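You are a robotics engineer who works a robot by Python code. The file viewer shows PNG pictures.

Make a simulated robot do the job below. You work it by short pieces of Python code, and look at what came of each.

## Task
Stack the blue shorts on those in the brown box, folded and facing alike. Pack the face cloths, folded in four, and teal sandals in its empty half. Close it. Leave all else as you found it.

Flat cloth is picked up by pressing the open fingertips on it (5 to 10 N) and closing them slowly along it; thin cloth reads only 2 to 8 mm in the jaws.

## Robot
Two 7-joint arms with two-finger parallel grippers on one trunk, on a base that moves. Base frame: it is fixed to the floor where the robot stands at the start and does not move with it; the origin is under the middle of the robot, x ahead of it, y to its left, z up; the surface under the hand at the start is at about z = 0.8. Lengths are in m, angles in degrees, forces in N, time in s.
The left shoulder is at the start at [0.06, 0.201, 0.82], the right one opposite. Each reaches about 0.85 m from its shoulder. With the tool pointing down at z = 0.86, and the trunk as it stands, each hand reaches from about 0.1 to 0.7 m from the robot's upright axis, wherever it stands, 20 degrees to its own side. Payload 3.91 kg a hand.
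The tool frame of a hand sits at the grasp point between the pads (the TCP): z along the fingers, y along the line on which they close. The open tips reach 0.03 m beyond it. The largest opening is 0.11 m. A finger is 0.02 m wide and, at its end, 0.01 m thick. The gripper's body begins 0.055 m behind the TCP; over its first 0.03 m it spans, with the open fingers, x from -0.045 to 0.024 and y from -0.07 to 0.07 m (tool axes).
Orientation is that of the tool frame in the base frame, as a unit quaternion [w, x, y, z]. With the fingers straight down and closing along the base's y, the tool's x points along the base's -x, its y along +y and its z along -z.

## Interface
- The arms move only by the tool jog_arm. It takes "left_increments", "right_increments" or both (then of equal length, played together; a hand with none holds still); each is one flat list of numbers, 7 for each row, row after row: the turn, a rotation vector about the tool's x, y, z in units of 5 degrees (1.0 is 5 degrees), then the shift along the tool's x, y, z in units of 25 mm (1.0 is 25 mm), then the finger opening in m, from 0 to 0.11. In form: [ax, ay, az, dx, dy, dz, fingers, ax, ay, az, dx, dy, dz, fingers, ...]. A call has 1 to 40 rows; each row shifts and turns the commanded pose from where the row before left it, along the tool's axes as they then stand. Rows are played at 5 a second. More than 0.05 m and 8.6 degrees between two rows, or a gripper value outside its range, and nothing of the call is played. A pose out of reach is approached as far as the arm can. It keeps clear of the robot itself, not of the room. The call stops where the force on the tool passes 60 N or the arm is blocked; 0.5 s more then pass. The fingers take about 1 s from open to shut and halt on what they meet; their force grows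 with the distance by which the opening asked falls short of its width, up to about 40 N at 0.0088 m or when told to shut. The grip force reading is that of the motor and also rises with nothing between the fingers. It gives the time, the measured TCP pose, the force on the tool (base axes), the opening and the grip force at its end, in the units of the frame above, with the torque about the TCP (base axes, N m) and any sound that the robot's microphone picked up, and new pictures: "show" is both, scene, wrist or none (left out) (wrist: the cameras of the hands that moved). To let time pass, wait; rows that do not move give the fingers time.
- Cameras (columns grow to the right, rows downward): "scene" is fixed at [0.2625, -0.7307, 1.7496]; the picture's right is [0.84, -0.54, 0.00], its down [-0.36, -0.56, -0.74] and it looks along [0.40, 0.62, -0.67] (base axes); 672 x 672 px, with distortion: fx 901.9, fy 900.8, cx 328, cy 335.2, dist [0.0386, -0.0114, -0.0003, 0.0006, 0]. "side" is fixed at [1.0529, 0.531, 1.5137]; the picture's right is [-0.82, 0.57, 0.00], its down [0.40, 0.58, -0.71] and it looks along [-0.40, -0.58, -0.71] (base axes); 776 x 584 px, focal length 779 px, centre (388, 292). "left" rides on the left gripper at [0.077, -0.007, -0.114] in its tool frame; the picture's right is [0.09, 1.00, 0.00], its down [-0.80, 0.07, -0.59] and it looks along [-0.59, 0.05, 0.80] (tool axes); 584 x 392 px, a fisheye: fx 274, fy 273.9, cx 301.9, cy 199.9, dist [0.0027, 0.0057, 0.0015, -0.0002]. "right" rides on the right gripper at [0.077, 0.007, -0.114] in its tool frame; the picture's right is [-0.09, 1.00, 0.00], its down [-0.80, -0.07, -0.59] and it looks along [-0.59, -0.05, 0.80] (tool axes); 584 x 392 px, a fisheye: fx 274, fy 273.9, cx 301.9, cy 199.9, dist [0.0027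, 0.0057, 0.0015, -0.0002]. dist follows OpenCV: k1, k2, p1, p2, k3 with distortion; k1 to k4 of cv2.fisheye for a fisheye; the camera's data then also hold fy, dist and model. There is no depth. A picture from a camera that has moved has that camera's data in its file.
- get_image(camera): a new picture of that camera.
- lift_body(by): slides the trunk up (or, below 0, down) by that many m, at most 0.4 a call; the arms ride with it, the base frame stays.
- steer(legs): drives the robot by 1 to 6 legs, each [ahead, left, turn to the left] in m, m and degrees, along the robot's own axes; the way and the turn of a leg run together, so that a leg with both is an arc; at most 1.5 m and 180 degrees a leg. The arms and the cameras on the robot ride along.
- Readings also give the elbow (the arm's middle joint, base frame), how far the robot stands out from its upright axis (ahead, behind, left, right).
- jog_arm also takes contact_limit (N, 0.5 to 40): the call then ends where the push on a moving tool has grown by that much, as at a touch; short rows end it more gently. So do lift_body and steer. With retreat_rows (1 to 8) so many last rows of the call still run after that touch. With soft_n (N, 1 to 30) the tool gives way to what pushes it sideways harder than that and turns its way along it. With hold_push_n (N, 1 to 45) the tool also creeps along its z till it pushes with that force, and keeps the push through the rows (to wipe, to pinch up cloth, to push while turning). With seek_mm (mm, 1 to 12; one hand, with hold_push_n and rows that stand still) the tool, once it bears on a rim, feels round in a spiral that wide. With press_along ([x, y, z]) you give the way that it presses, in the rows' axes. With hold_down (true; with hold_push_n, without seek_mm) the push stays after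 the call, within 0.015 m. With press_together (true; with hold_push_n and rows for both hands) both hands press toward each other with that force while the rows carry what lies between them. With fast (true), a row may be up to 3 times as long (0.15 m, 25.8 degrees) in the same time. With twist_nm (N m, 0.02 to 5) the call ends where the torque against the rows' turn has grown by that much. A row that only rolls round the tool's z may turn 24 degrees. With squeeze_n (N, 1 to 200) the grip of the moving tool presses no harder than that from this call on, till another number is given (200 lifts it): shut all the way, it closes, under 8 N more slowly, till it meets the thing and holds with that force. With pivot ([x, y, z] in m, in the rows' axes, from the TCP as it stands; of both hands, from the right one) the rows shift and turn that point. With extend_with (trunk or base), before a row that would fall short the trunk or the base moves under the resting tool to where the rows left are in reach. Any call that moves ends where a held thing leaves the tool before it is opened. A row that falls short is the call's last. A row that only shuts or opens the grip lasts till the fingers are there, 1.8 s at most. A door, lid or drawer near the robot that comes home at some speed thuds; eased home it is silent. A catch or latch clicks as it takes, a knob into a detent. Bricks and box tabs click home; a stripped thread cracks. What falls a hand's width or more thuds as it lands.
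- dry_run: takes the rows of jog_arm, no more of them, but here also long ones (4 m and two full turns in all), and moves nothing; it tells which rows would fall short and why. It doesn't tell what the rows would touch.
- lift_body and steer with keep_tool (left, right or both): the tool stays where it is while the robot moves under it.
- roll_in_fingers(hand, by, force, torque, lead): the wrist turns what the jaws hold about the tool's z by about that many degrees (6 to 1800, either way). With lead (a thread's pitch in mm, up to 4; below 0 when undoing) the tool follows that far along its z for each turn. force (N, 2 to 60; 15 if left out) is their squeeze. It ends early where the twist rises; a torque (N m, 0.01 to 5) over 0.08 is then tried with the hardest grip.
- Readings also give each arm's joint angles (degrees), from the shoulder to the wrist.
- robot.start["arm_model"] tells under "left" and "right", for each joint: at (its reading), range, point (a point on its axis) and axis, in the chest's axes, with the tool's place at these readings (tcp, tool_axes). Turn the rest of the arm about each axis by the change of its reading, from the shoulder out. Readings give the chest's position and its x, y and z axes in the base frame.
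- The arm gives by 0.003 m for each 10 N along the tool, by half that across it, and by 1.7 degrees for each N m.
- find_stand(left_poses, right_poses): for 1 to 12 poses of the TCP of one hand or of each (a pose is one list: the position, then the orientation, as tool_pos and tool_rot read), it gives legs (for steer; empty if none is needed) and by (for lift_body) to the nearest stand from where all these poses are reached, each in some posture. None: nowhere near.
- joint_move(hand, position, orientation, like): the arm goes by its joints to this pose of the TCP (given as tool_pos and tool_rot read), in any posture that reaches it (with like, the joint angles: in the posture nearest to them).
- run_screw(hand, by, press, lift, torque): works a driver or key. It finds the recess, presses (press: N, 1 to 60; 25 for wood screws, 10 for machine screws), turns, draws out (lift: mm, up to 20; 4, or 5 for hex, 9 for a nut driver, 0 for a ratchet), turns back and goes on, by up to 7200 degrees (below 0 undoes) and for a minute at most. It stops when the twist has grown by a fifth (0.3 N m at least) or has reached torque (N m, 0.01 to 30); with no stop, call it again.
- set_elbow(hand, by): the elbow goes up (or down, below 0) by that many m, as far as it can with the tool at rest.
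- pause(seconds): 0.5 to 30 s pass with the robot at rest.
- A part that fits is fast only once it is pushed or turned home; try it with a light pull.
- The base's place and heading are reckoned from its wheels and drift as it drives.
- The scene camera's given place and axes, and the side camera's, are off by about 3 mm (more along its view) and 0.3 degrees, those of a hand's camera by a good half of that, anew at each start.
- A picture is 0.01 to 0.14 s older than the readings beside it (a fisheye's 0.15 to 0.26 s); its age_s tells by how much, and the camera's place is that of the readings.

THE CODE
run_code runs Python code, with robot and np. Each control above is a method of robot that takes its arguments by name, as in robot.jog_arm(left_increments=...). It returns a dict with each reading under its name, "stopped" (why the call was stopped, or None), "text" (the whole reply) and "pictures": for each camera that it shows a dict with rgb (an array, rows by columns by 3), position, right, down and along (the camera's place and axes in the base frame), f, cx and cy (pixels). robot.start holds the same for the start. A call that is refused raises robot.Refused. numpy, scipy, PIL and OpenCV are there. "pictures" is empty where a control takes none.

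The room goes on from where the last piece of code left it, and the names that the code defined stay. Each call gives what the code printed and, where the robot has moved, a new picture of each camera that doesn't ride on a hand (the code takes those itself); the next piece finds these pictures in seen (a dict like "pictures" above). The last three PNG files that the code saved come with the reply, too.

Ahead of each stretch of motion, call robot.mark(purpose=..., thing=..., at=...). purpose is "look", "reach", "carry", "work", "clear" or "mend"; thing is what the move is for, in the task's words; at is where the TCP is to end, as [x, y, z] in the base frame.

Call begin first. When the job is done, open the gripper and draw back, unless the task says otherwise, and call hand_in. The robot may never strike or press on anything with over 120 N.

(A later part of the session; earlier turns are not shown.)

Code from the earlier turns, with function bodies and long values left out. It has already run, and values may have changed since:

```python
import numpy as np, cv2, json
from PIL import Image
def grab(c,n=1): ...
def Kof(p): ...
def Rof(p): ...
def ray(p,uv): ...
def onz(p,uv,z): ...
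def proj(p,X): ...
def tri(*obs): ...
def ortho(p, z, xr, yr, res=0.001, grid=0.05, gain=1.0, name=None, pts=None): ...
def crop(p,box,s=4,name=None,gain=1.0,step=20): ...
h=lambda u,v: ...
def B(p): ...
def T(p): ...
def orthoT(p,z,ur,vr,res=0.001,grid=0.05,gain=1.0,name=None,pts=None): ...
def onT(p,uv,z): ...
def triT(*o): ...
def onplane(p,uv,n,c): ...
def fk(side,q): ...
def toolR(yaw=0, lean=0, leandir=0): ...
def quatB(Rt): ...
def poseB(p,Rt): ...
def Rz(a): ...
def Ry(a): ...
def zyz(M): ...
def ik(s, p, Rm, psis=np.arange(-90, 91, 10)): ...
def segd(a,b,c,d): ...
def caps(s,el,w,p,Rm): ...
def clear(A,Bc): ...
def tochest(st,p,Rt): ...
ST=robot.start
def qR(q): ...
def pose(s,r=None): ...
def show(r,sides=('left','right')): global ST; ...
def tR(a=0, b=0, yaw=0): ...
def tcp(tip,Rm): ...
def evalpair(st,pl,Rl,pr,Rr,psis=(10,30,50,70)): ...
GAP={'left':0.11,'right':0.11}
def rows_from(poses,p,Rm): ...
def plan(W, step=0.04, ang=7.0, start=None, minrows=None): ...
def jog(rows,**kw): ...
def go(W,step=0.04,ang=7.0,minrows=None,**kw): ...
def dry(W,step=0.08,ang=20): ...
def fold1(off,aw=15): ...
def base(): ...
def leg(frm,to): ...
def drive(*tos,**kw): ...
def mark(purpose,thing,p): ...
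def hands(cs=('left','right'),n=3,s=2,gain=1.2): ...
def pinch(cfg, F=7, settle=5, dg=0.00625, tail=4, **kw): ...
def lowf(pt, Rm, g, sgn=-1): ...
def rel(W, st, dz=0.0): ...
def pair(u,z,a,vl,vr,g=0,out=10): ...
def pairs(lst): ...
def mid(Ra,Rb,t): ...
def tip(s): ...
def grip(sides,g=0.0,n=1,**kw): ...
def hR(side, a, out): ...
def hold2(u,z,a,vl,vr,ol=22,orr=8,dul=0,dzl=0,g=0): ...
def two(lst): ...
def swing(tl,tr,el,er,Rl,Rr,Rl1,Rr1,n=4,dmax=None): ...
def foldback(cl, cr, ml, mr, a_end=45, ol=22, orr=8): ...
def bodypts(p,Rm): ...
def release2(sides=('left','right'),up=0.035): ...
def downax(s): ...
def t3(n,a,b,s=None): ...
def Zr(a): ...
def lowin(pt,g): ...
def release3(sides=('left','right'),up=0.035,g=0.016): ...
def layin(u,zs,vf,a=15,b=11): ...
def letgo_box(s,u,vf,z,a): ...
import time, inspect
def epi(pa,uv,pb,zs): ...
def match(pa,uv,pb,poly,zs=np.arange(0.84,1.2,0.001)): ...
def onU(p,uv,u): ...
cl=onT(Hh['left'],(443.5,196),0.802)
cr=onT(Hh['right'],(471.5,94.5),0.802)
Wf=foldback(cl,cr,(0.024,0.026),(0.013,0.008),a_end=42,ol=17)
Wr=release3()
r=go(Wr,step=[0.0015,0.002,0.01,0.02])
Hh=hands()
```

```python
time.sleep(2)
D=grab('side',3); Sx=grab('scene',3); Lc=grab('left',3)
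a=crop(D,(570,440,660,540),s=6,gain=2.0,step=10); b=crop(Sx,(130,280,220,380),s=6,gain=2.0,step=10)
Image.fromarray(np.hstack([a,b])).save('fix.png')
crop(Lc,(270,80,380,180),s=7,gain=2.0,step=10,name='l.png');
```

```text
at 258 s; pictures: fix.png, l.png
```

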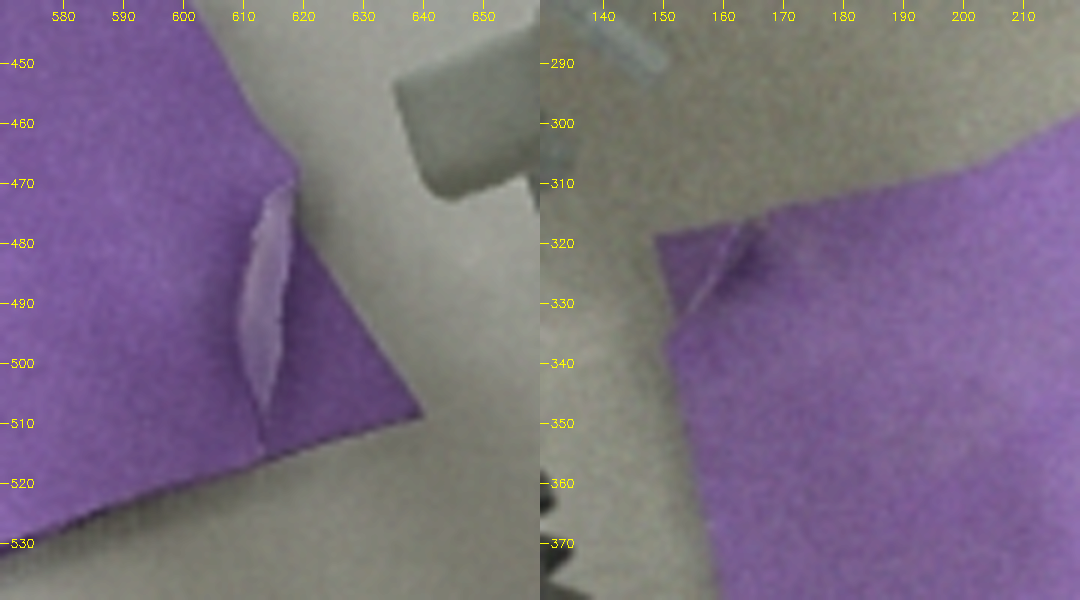

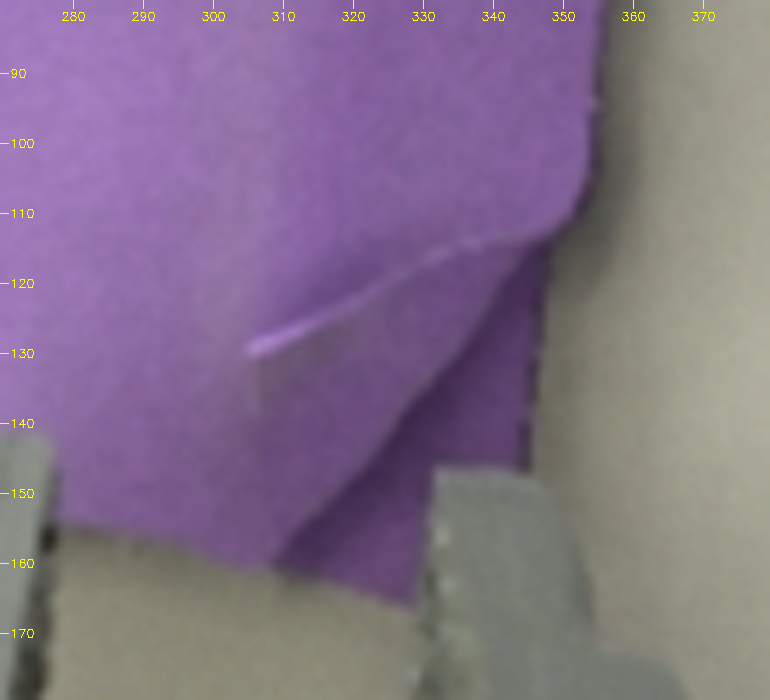

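```python
Lc,Rc=Hh['left'],Hh['right']
print('ear',triT((Lc,(305,130)),(D,(610,490))))
nl=onT(Lc,(329,166),0.802); fl=onT(Lc,(233,147),0.812); nr=onT(Rc,(331,114),0.804); fr=onT(Rc,(220,90),0.812); print(nl,fl,nr,fr)
c=(nl+fl+nr+fr)/4; print(c)
RM=tR(20,0,-1.5); RSb=hR('right',25,0)
ct=np.array([c[0]+0.004,c[1],0.81])
pl,Rl0=pose('left'); pr,Rr0=pose('right')
W={'left':[(tcp((0.54,0.42,0.885),mid(Rl0,RM,0.55)),mid(Rl0,RM,0.55),0.045),(tcp(ct+[-0.008,0,0.04],RM),RM,0.05)],
   'right':[(np.array([0.46,0.11,0.93]),mid(Rr0,RSb,0.6),0.03),(np.array([0.46,0.04,0.97]),RSb,0.03)]}
r=dry(W)
```

```text
ear (array([0.5313, 0.4593, 0.8138]), [0.0035, 0.0035])
[0.5152 0.4826 0.802 ] [0.6287 0.484  0.812 ] [0.4936 0.214  0.804 ] [0.627  0.2148 0.812 ]
[0.5661 0.3488 0.8075]
5 rows: every row is in reach
at 258 s; pictures: scene, side
```

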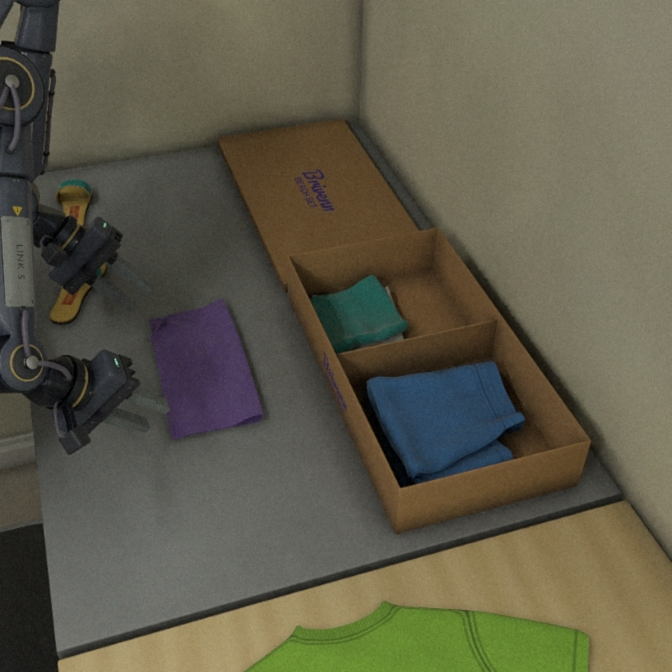

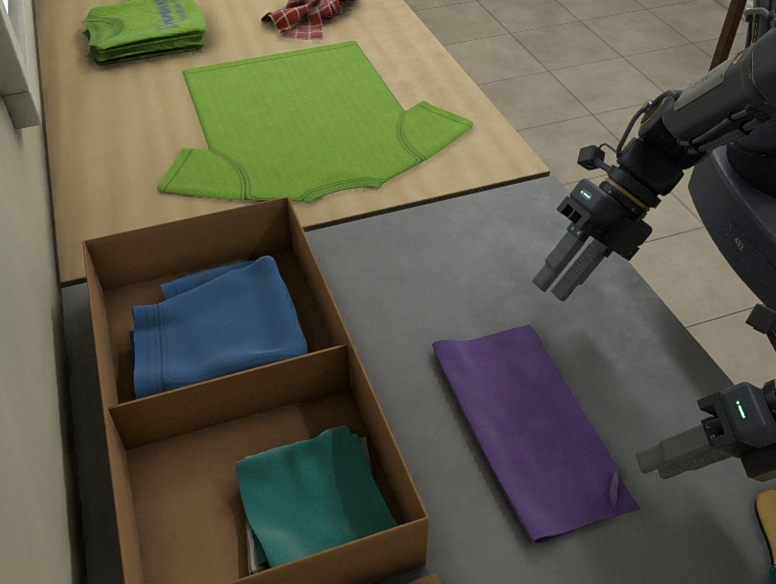

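```python
RM=tR(20,0,-1.0)
W['left']=[(tcp((0.54,0.42,0.885),mid(Rl0,RM,0.55)),mid(Rl0,RM,0.55),0.045),(tcp(ct+[-0.008,0,0.04],RM),RM,0.05),(tcp(ct,RM),RM,0.05)]
W['right'].append(W['right'][-1])
r=dry(W)
mark('reach','purple face cloth',tcp(ct,RM))
r=go(W,step=[0.035,0.03,0.012],ang=8); show(r)
Hh=hands(('left',))
```

```text
6 rows: every row is in reach
t=262.5 stopped=None
 left: p=[0.5609 0.3476 0.8381] z=[ 0.35  0.   -0.94] y=[0.01 1.   0.01] F=[0.  0.2 0.3] gap=0.0486 gf=0.0 q=[-46.9, 69.6, -24.7, 103.4, -49.1, 6.8, 83.3] el=[0.38 0.38 1.32]
 right: p=[0.46   0.0388 0.97  ] z=[ 0.42  0.   -0.91] y=[-0.91 -0.   -0.42] F=[-0.2  0.4  0.1] gap=0.03 gf=0.1 q=[-41.1, 55.8, -90.3, 135.8, -83.0, -51.1, -21.7] el=[0.37 0.27 1.37]
 base T=[0.102 0.364] hd=-0.4 chest z=1.1304
left joints allow a turn about the tool's z of: [280.0, 0.0] |right joints allow a turn about the tool's z of: [190.0, 0.0] |stops so far: 1
t=262.5 stopped=None
 left: p=[0.5609 0.3476 0.8381] z=[ 0.35  0.   -0.94] y=[0.01 1.   0.01] F=[0.  0.2 0.3] gap=0.0486 gf=0.0 q=[-46.9, 69.6, -24.7, 103.4, -49.1, 6.8, 83.3] el=[0.38 0.38 1.32]
 right: p=[0.46   0.0388 0.97  ] z=[ 0.42  0.   -0.91] y=[-0.91 -0.   -0.42] F=[-0.2  0.4  0.1] gap=0.03 gf=0.1 q=[-41.1, 55.8, -90.3, 135.8, -83.0, -51.1, -21.7] el=[0.37 0.27 1.37]
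 base T=[0.102 0.364] hd=-0.4 chest z=1.1304
left joints allow a turn about the tool's z of: [280.0, 0.0] |right joints allow a turn about the tool's z of: [190.0, 0.0] |stops so far: 1
at 262 s; pictures: scene, side, left.png
```

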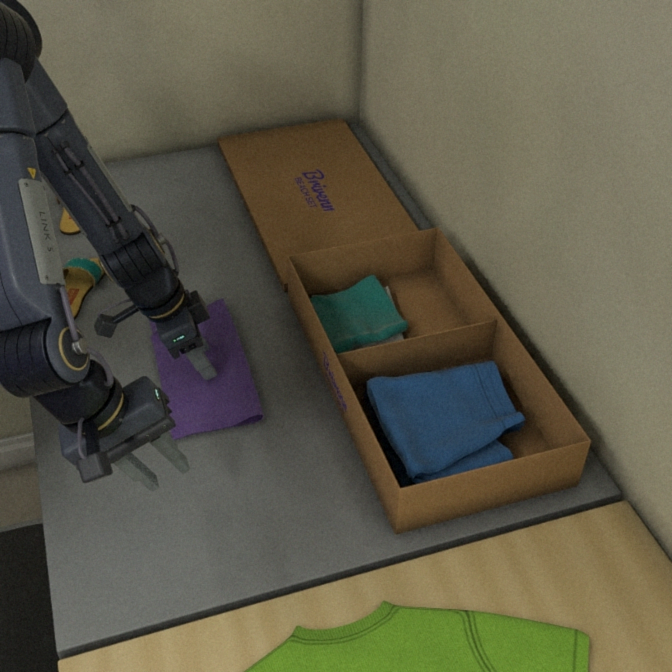

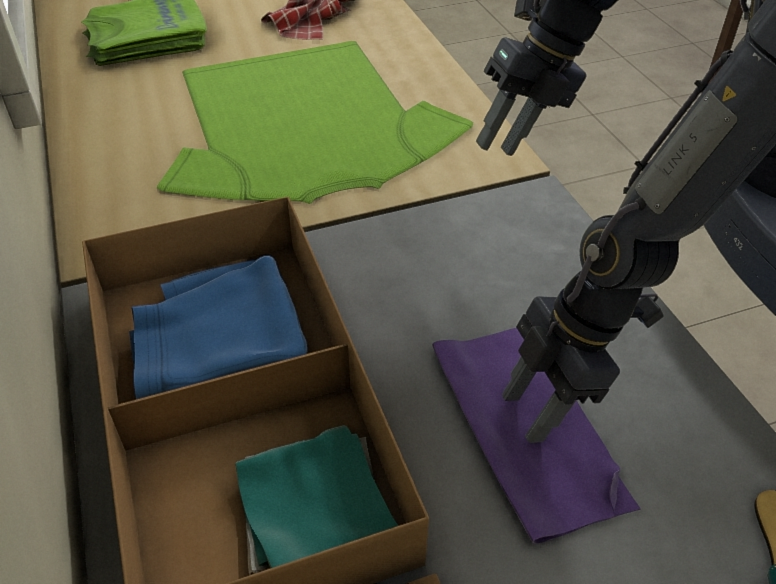

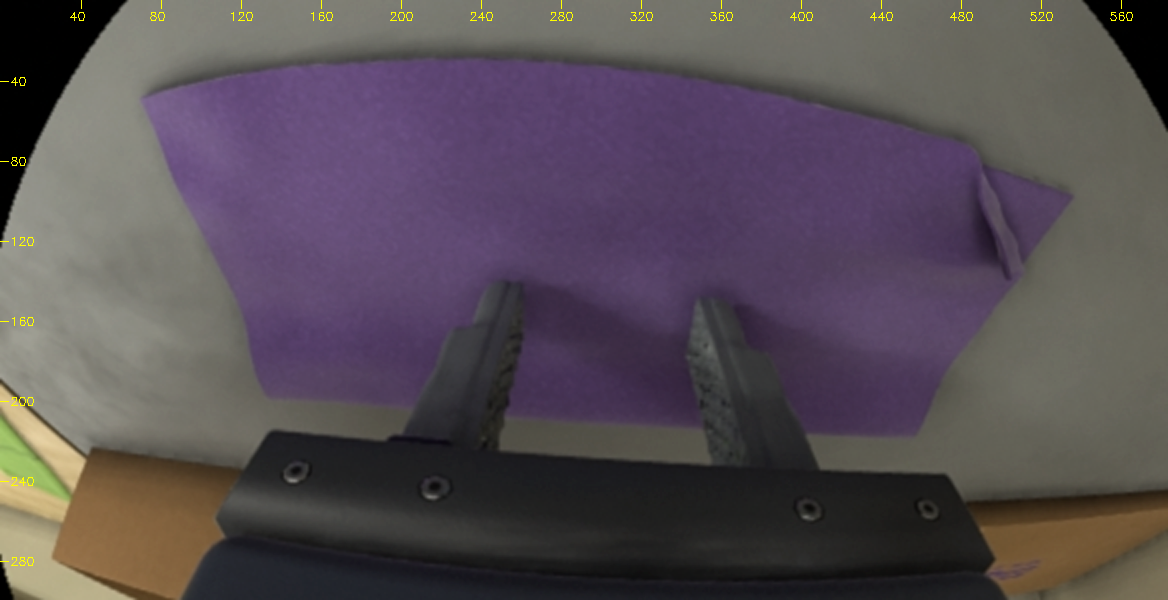

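```python
Lc=Hh['left']
P=[onT(Lc,(71,47),0.804),onT(Lc,(536,98),0.802),onT(Lc,(458,217),0.812),onT(Lc,(133,198),0.812)]; print(np.round(P,3),np.mean(P,0),tip('left'))
def path(L,a=20): return [(tcp(p,tR(a,b)),tR(a,b),0) for p,b in L]
Lp=[((0.575,0.35,0.90),0),((0.60,0.37,0.985),0),((0.69,0.445,1.015),0),((0.785,0.525,1.01),0),((0.815,0.535,0.96),0),((0.815,0.455,0.935),5),((0.815,0.39,0.912),9),((0.815,0.354,0.882),11)]
r=dry({'left':path(Lp)})
```

```text
[[0.49  0.221 0.804]
 [0.501 0.481 0.802]
 [0.623 0.486 0.812]
 [0.622 0.211 0.812]] [0.5593 0.3499 0.8075] [0.5713 0.3477 0.81  ]
9 rows: every row is in reach
at 262 s; pictures: scene, side
```

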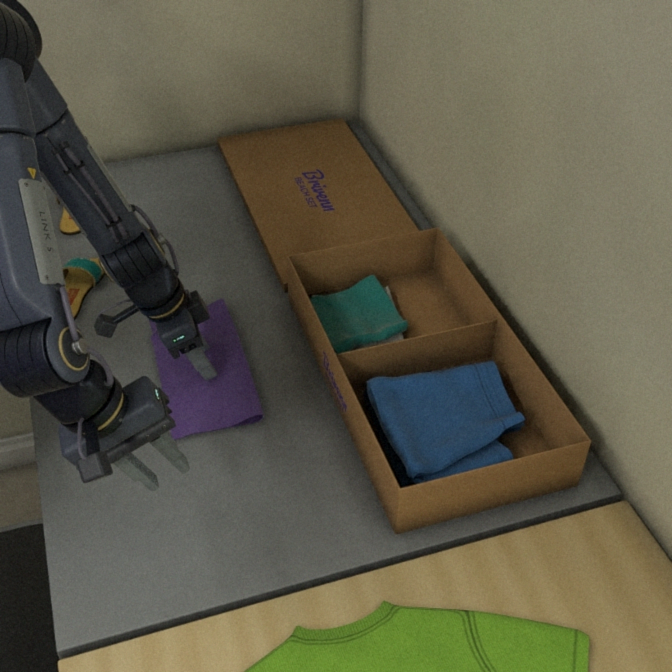

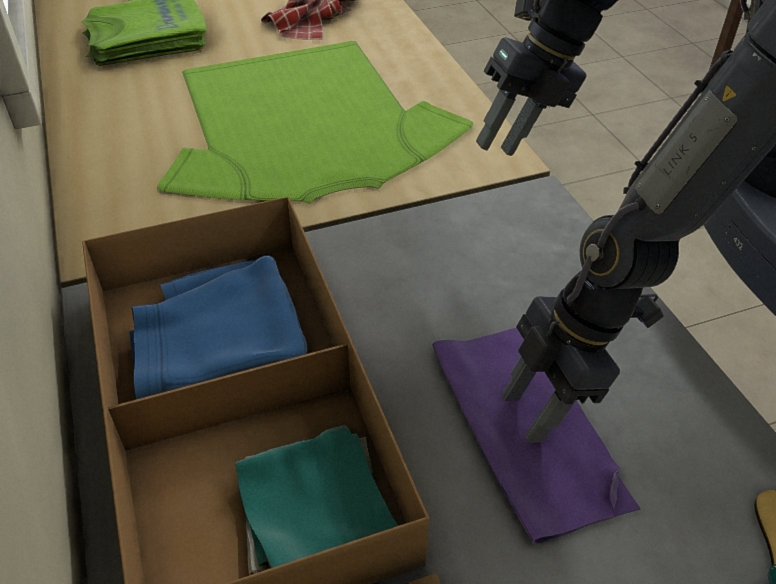

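```python
mark('work','purple face cloth',tcp((0.60,0.37,0.985),tR(20,0)))
r=pinch({'left':(0,0,0)},F=7,settle=5,dg=0.00625,tail=3,press_along=downax('left')); show(r,('left',))
if r['left_finger_gap']>0.003:
    r=go({'left':path(Lp[:3])},step=[0.015,0.025,0.03])
    Hh=hands(('left',))
```

```text
t=267.4 stopped=None
 left: p=[0.5612 0.347  0.8333] z=[ 0.35  0.   -0.94] y=[0.01 1.   0.01] F=[ 0.5 -0.4  6.8] gap=0.0035 gf=21.3 q=[-47.3, 70.7, -25.4, 103.1, -48.6, 5.7, 83.5] el=[0.38 0.38 1.32]
 base T=[0.102 0.364] hd=-0.4 chest z=1.1304
left joints allow a turn about the tool's z of: [280.0, 0.0] |the left forearm leant on something, up to 5 N |stops so far: 1
t=267.4 stopped=None
 left: p=[0.5612 0.347  0.8333] z=[ 0.35  0.   -0.94] y=[0.01 1.   0.01] F=[ 0.5 -0.4  6.8] gap=0.0035 gf=21.3 q=[-47.3, 70.7, -25.4, 103.1, -48.6, 5.7, 83.5] el=[0.38 0.38 1.32]
 base T=[0.102 0.364] hd=-0.4 chest z=1.1304
left joints allow a turn about the tool's z of: [280.0, 0.0] |the left forearm leant on something, up to 5 N |stops so far: 1
t=270.7 stopped=None
 left: p=[0.6813 0.4453 1.0408] z=[ 0.33 -0.   -0.94] y=[0.01 1.   0.  ] F=[-0.4  0.7  0.1] gap=0.0035 gf=20.9 q=[-18.7, 42.0, -1.7, 86.0, -34.8, 43.6, 37.9] el=[0.38 0.58 1.39]
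 base T=[0.102 0.364] hd=-0.4 chest z=1.1302
left joints allow a turn about the tool's z of: [230.0, -180.0] |the left forearm leant on something, up to 6 N |stops so far: 1
at 271 s; pictures: scene, side, left.png
```

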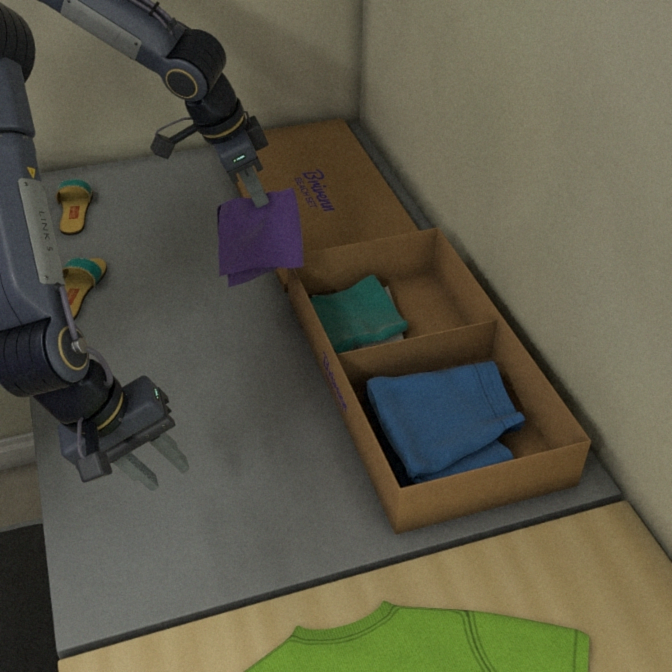

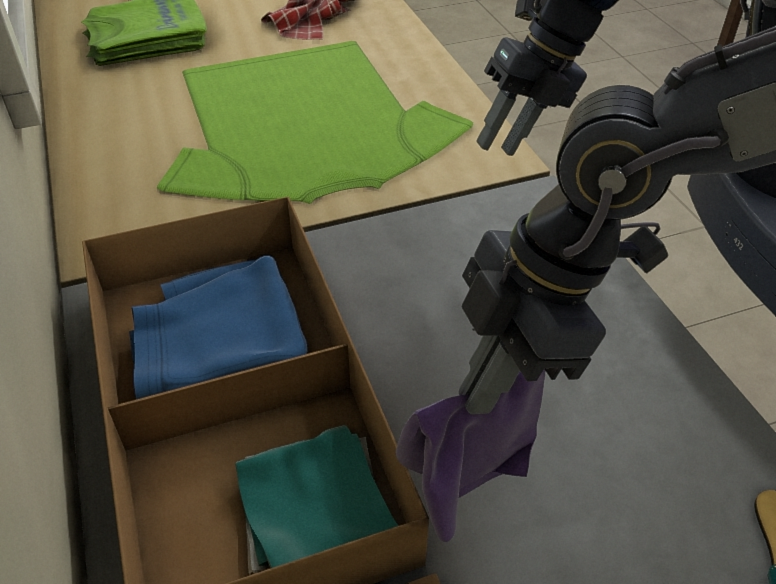

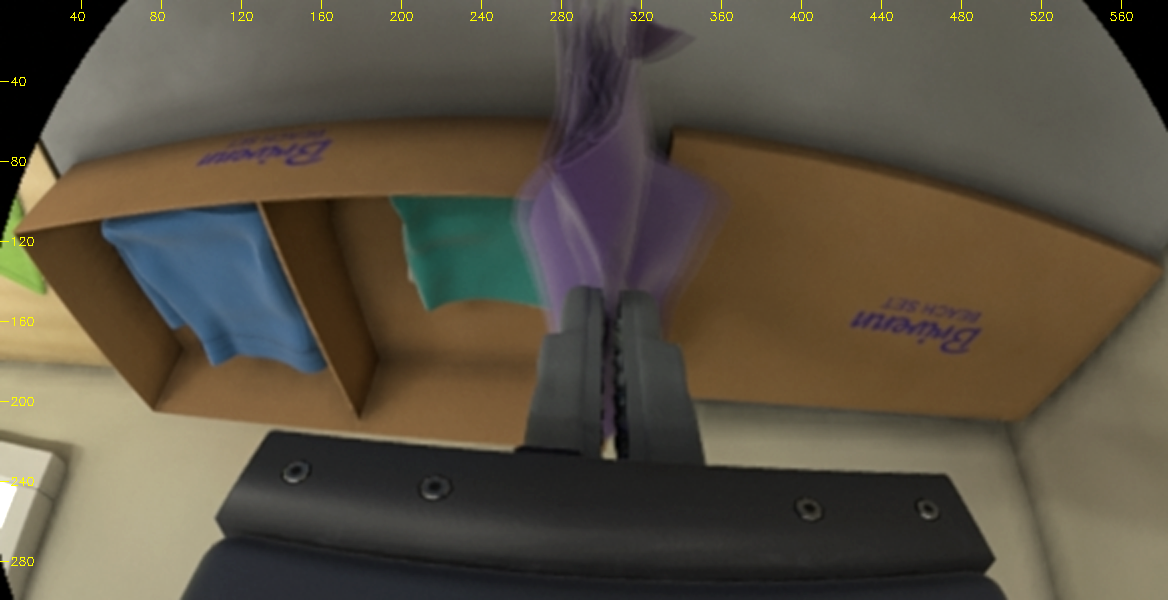

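```python
time.sleep(3)
D=grab('side',2); Sx=grab('scene',2); Lc=grab('left',2)
a=crop(D,(380,350,570,560),s=4,gain=2.0,step=20); b=crop(Sx,(190,160,330,300),s=6,gain=1.8,step=10)
Image.fromarray(np.hstack([a,b])).save('fix.png')
crop(Lc,(220,0,400,180),s=5,gain=1.8,step=10,name='l.png');
print(T(ST['left_elbow']),T(ST['right_elbow']),ST['right_joint angles'])
```

```text
[0.3754 0.5783 1.391 ] [0.369  0.2656 1.372 ] [-41.1, 55.7, -90.4, 135.8, -83.0, -51.1, -21.7]
at 274 s; pictures: fix.png, l.png
```

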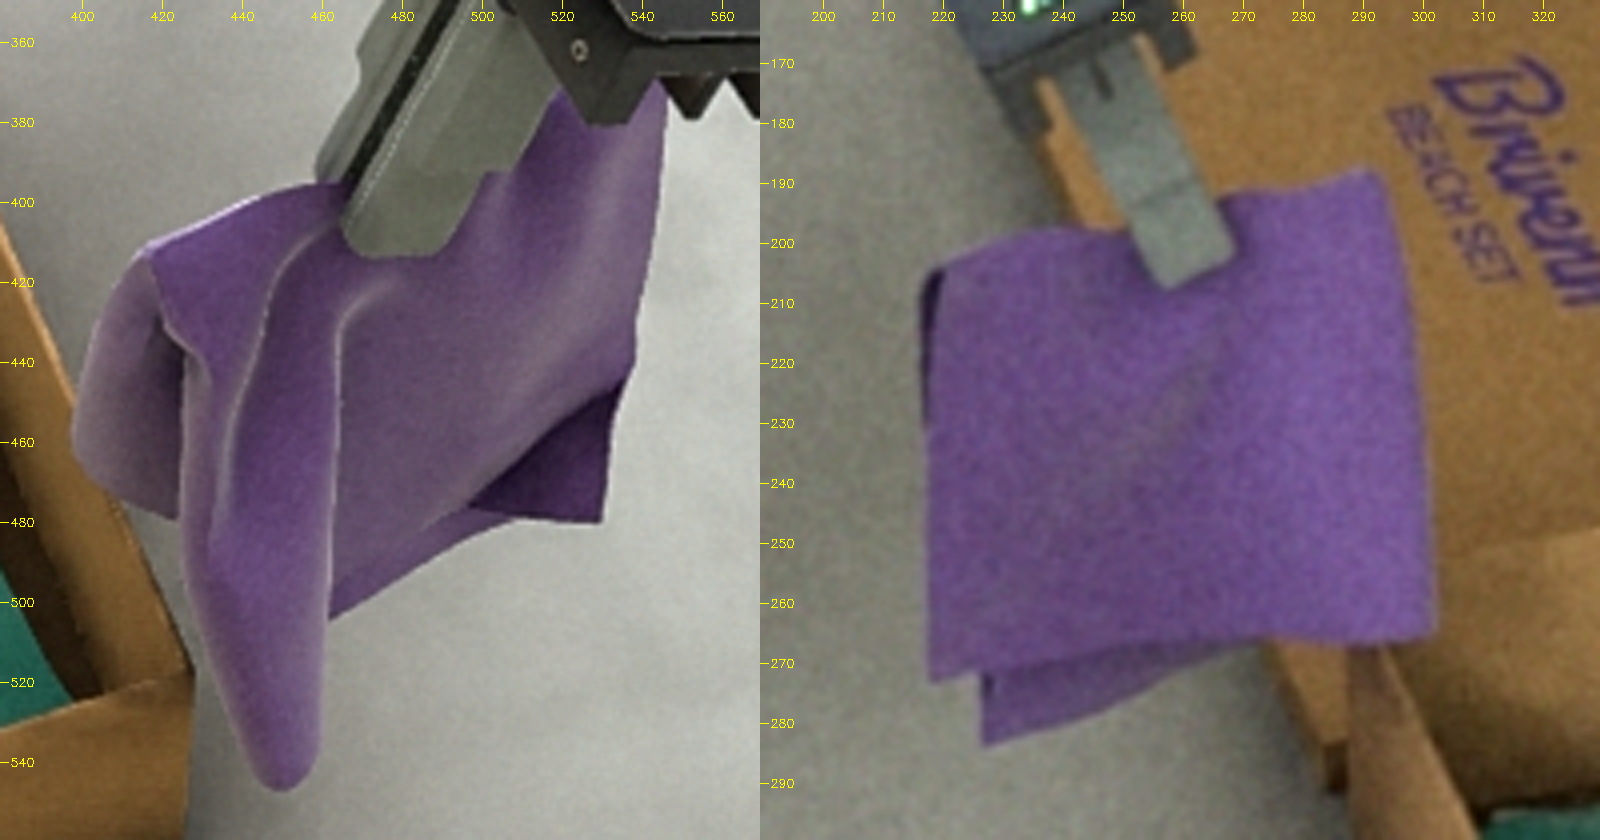

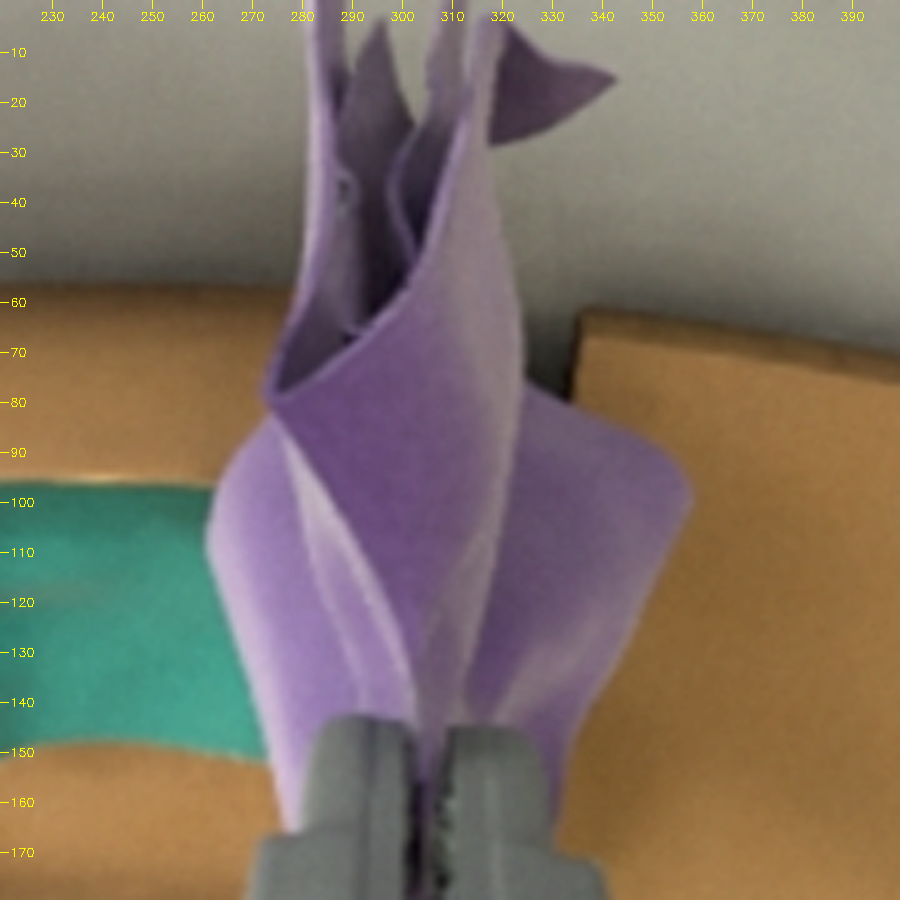

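```python
def onV(p,uv,v):
    o=T(np.array(p['position'])); q=T(onz(p,uv,0.9)); d=q-o; return (o+d*(v-o[1])/d[1]).round(4)
tp=tip('left'); print(tp, onV(Sx,(262,205),0.435))
for uv in ((218,273),(302,265),(217,207),(291,188)): print(uv,onV(Sx,uv,0.435),onV(Sx,uv,0.425))
print('corner',triT((Sx,(226,284)),(D,(530,480))))
print('rim',onT(Lc,(230,95.5),0.889),onT(Lc,(131,100),0.889))
for a,b in (((236,460),(403,335)),((348,426),(334,353))):
    try: print(triT((D,a),(Sx,b)))
    except Exception as e: print(e)
a=crop(D,(220,400,440,584),s=4,gain=1.8,step=20); b=crop(Sx,(290,250,437,373),s=6,gain=1.6,step=10)
Image.fromarray(np.hstack([a[:736],b[:736]])).save('fix.png')
```

```text
[0.6914 0.4453 1.0125] [0.6933 0.435  1.0154]
(218, 273) [0.6191 0.435  0.9087] [0.6174 0.425  0.9165]
(302, 265) [0.7515 0.435  0.8921] [0.7486 0.425  0.9   ]
(217, 207) [0.6274 0.435  1.0258] [0.6257 0.425  1.0325]
(291, 188) [0.7378 0.435  1.0354] [0.735 0.425 1.042]
corner (array([0.6289, 0.4533, 0.8719]), [0.004, 0.004])
rim [0.7327 0.3707 0.889 ] [0.7351 0.2494 0.889 ]
(array([0.8763, 0.3048, 0.8217]), [0.0032, 0.0032])
(array([0.7583, 0.3015, 0.8205]), [0.0012, 0.0012])
at 274 s; pictures: fix.png
```

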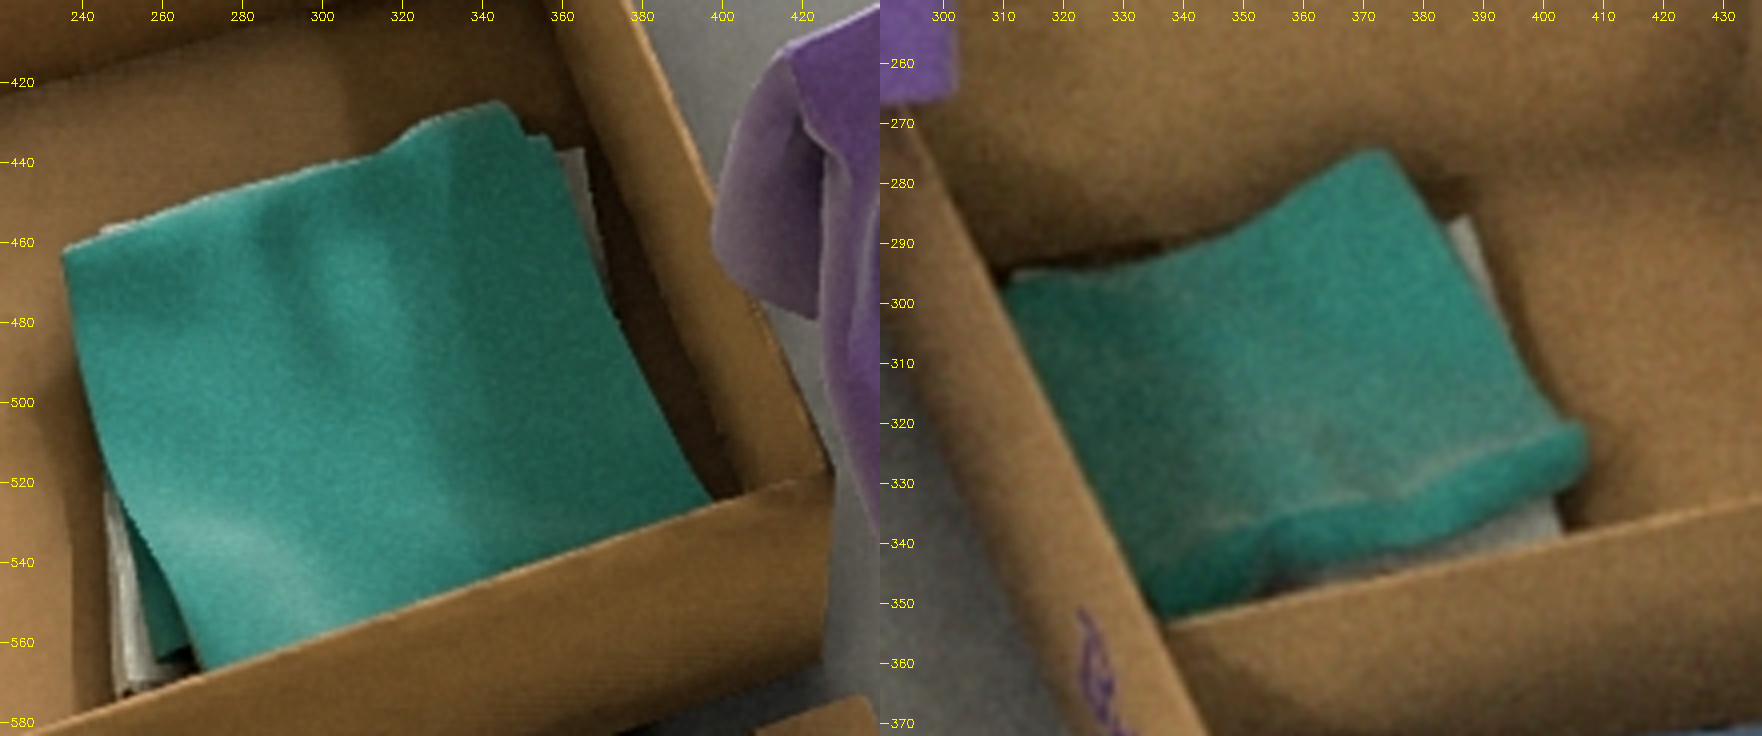

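```python
Lq=[((0.79,0.525,1.012),0),((0.82,0.535,0.96),0),((0.82,0.455,0.935),5),((0.82,0.39,0.912),9),((0.82,0.354,0.885),11)]
Le=[((0.819,0.34,0.864),11),((0.818,0.331,0.85),11)]
r=dry({'left':path(Lq+Le)+letgo_box('left',0.818,0.331,0.85,20)['left']}); GAP['left']=0
if 'every row' in r['text']:
    mark('carry','purple face cloth',tcp((0.818,0.331,0.85),tR(20,11)))
    r=go({'left':path(Lq)},step=[0.03,0.025,0.02,0.018,0.014]); show(r,('left',))
    Hh=hands(('left',))
```

```text
8 rows: every row is in reach
t=278.8 stopped=None
 left: p=[0.8099 0.3493 0.9136] z=[ 0.35  0.18 -0.92] y=[-0.    0.98  0.19] F=[-0.   0.5  0.6] gap=0.0035 gf=20.5 q=[-22.6, 85.6, -6.6, 30.2, -34.0, 60.0, 33.9] el=[0.47 0.45 1.2 ]
 base T=[0.102 0.364] hd=-0.4 chest z=1.1302
left joints allow a turn about the tool's z of: [210.0, -140.0] |stops so far: 1
t=278.8 stopped=None
 left: p=[0.8099 0.3493 0.9136] z=[ 0.35  0.18 -0.92] y=[-0.    0.98  0.19] F=[-0.   0.5  0.6] gap=0.0035 gf=20.5 q=[-22.6, 85.6, -6.6, 30.2, -34.0, 60.0, 33.9] el=[0.47 0.45 1.2 ]
 base T=[0.102 0.364] hd=-0.4 chest z=1.1302
left joints allow a turn about the tool's z of: [210.0, -140.0] |stops so far: 1
at 279 s; pictures: scene, side, left.png
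```

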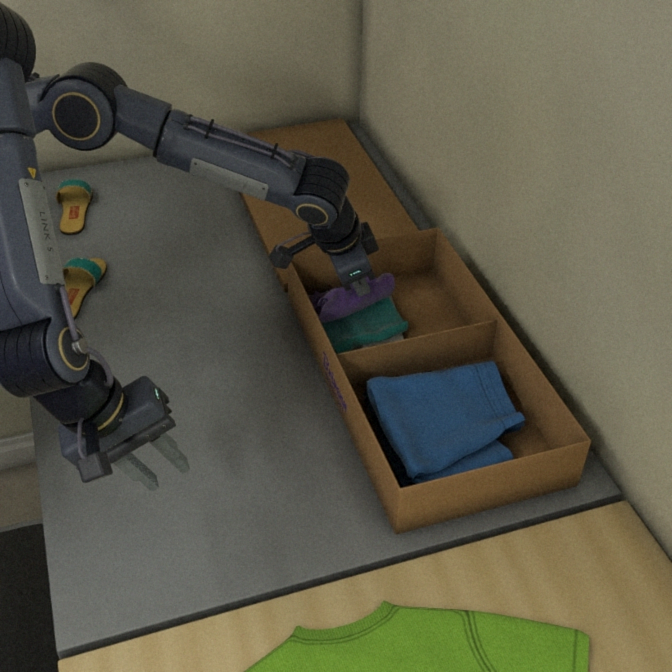

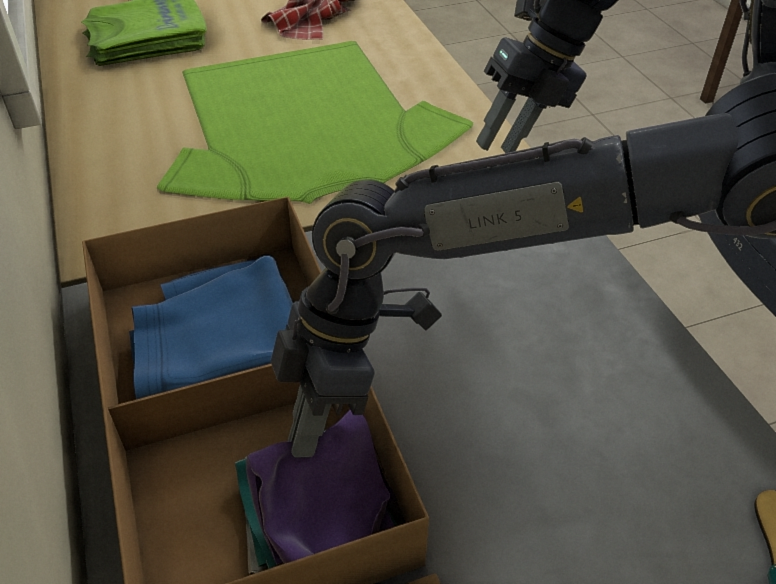

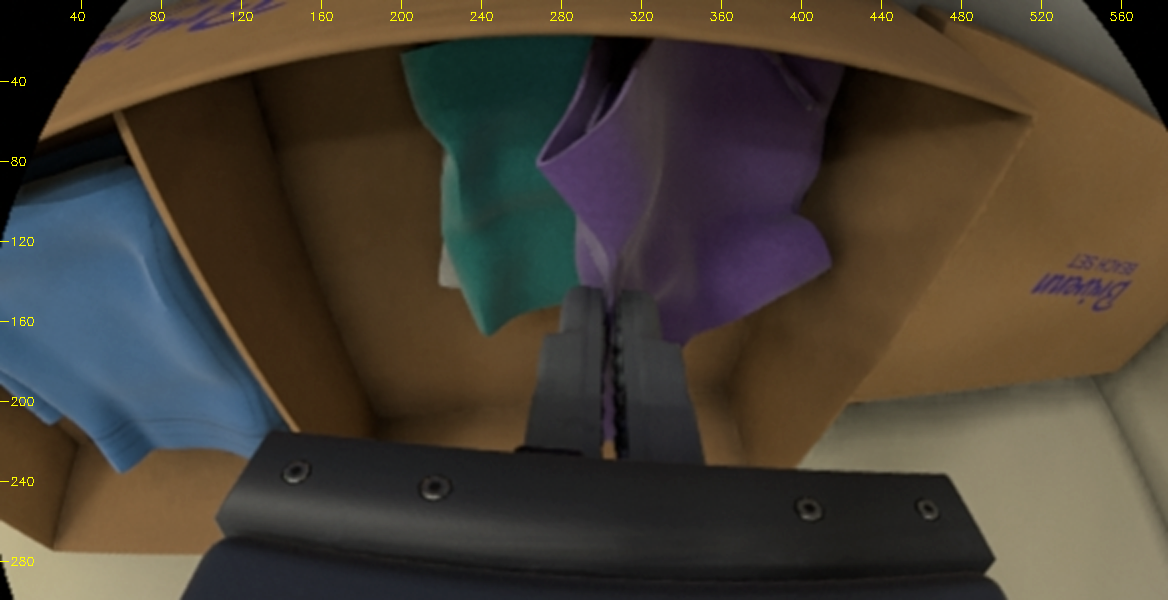

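```python
Le=[((0.82,0.339,0.864),11),((0.82,0.329,0.848),11)]
r=go({'left':path(Le)},step=[0.012,0.008]); show(r,('left',))
Wg=letgo_box('left',0.82,0.329,0.848,20)
mark('clear','purple face cloth',Wg['left'][-1][0])
r=go(Wg,step=[0.005,0.005,0.008,0.018,0.025]); show(r,('left',))
Hh=hands(('left',),gain=1.6)
D=grab('side',2); Sx=grab('scene',2)
a=crop(D,(220,400,440,584),s=4,gain=1.8,step=20); b=crop(Sx,(290,250,437,373),s=6,gain=1.6,step=10)
Image.fromarray(np.hstack([a[:736],b[:736]])).save('fix.png')
```

```text
t=280.3 stopped=None
 left: p=[0.8101 0.3239 0.8745] z=[ 0.34  0.18 -0.92] y=[0.   0.98 0.19] F=[0.2 0.5 0.3] gap=0.0035 gf=20.3 q=[-22.8, 95.4, -6.3, 17.8, -33.4, 63.2, 33.0] el=[0.47 0.43 1.14]
 base T=[0.102 0.364] hd=-0.4 chest z=1.1302
left joints allow a turn about the tool's z of: [200.0, -140.0] |stops so far: 1
t=280.3 stopped=None
 left: p=[0.8101 0.3239 0.8745] z=[ 0.34  0.18 -0.92] y=[0.   0.98 0.19] F=[0.2 0.5 0.3] gap=0.0035 gf=20.3 q=[-22.8, 95.4, -6.3, 17.8, -33.4, 63.2, 33.0] el=[0.47 0.43 1.14]
 base T=[0.102 0.364] hd=-0.4 chest z=1.1302
left joints allow a turn about the tool's z of: [200.0, -140.0] |stops so far: 1
t=282.9 stopped=None
 left: p=[0.7991 0.2855 0.948 ] z=[ 0.34  0.1  -0.93] y=[0.   0.99 0.11] F=[-0.1  0.4  0.3] gap=0.0386 gf=0.0 q=[-26.7, 87.8, -2.8, 21.7, -32.0, 66.2, 34.5] el=[0.46 0.42 1.2 ]
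 base T=[0.102 0.364] hd=-0.4 chest z=1.1307
left joints allow a turn about the tool's z of: [210.0, -140.0] |stops so far: 1
t=282.9 stopped=None
 left: p=[0.7991 0.2855 0.948 ] z=[ 0.34  0.1  -0.93] y=[0.   0.99 0.11] F=[-0.1  0.4  0.3] gap=0.0386 gf=0.0 q=[-26.7, 87.8, -2.8, 21.7, -32.0, 66.2, 34.5] el=[0.46 0.42 1.2 ]
 base T=[0.102 0.364] hd=-0.4 chest z=1.1307
left joints allow a turn about the tool's z of: [210.0, -140.0] |stops so far: 1
at 283 s; pictures: scene, side, left.png, fix.png
```

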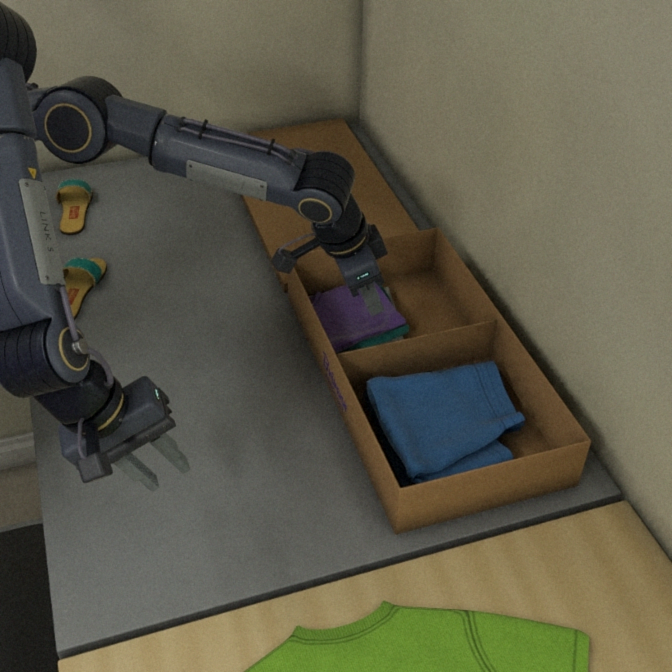

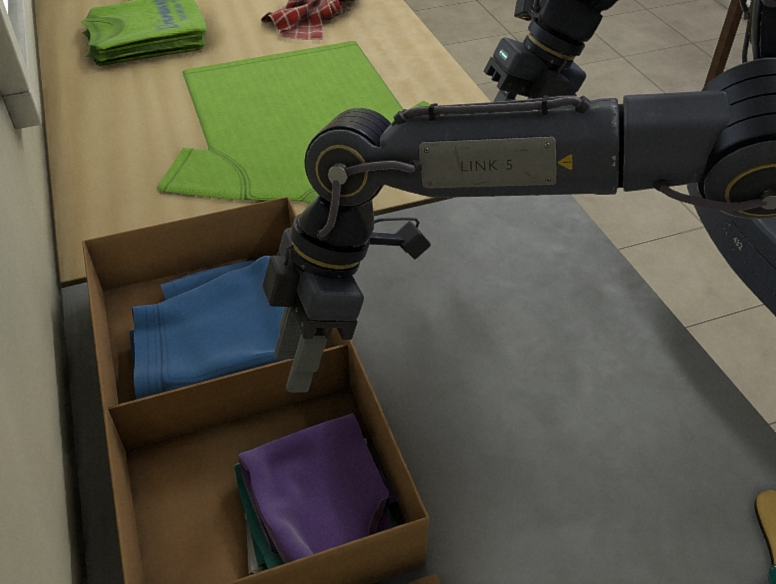

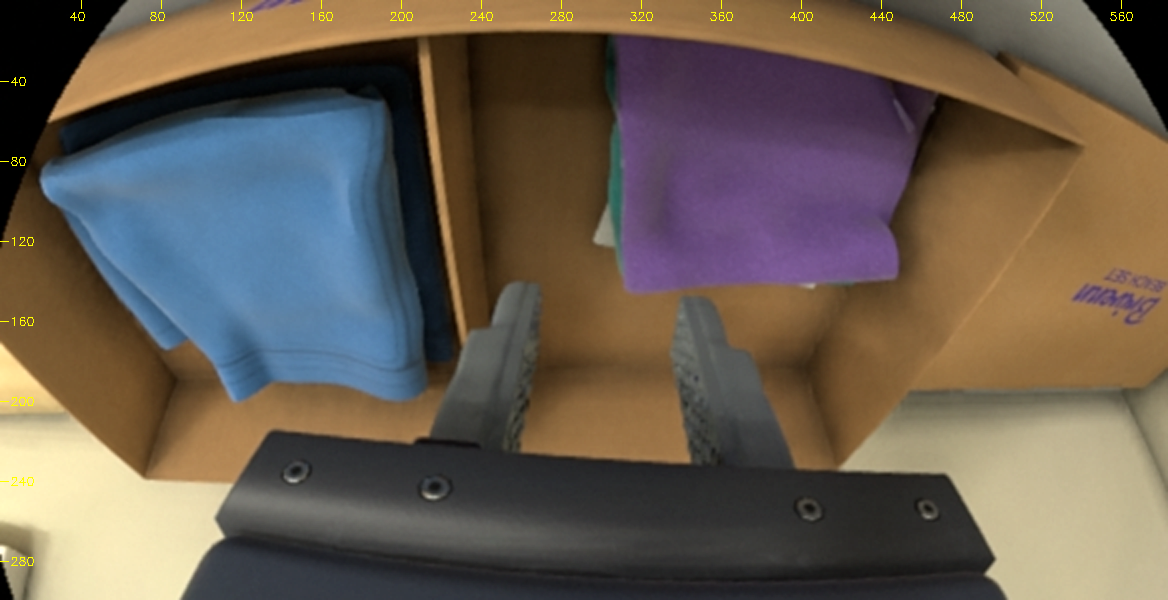

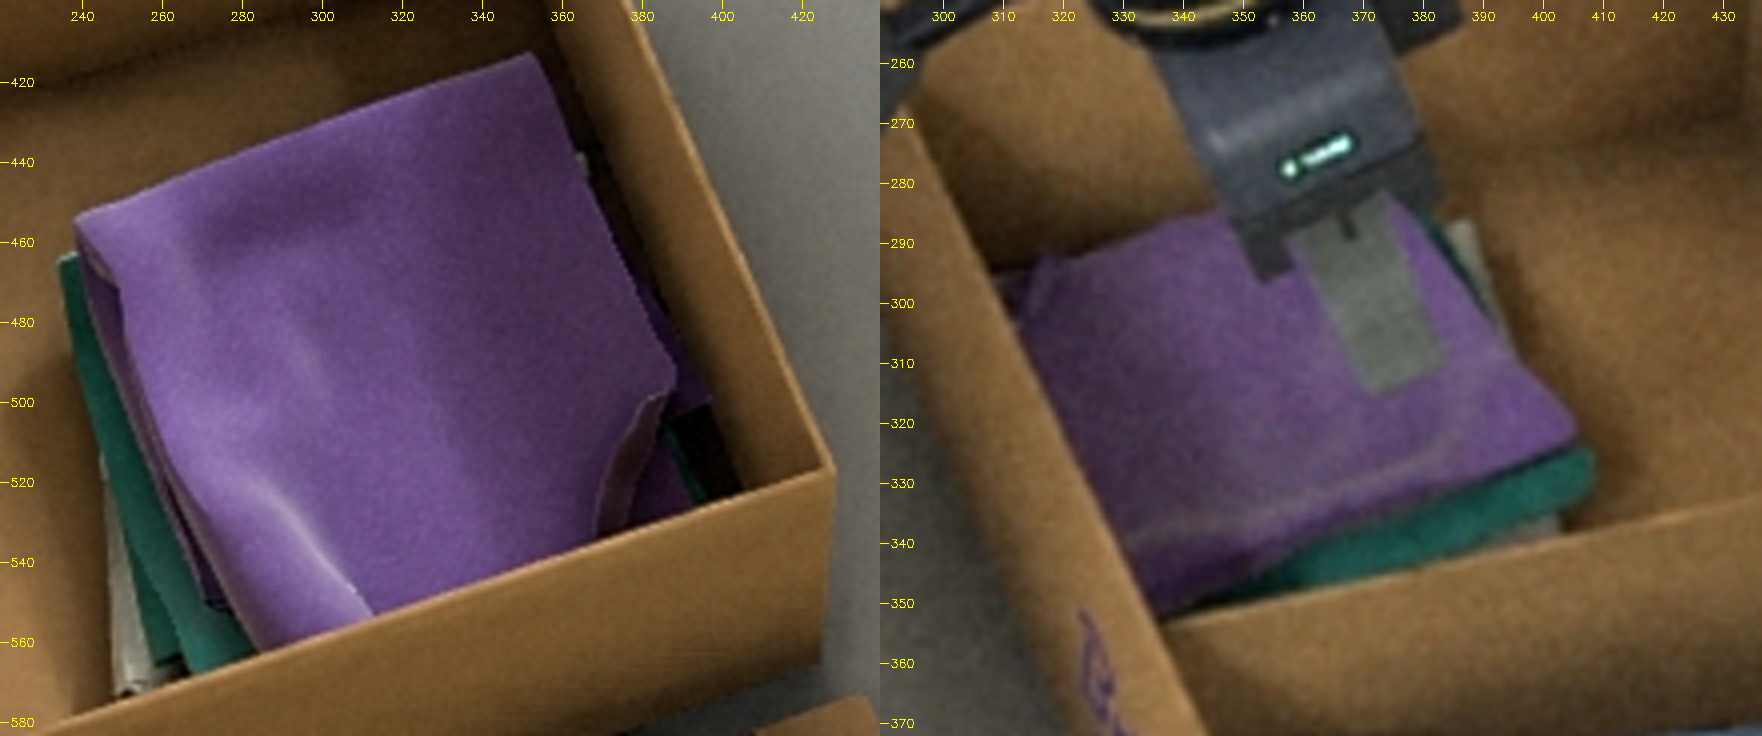

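```python
Lc=grab('left',4); L5_=Lc; D=grab('side',4); Sx=grab('scene',4)
a=crop(Lc,(420,25,490,95),s=9,gain=2.4,step=10); b=crop(D,(345,480,415,550),s=9,gain=2.4,step=10); c=crop(Sx,(295,270,365,340),s=9,gain=2.2,step=10)
Image.fromarray(np.hstack([a,b,c])).save('ear.png')
crop(Sx,(35,160,135,340),s=6,gain=1.6,step=10,name='sand.png');
print('far-right',triT((Lc,(313,145)),(D,(238,454)),(Sx,(405,321))))
print('far-left',triT((Lc,(448,138)),(Sx,(372,280))))
```

```text
far-right (array([0.8764, 0.3112, 0.8422]), [0.0017, 0.0003, 0.0019])
far-left (array([0.8949, 0.4975, 0.7897]), [0.0079, 0.0079])
at 283 s; pictures: ear.png, sand.png
```

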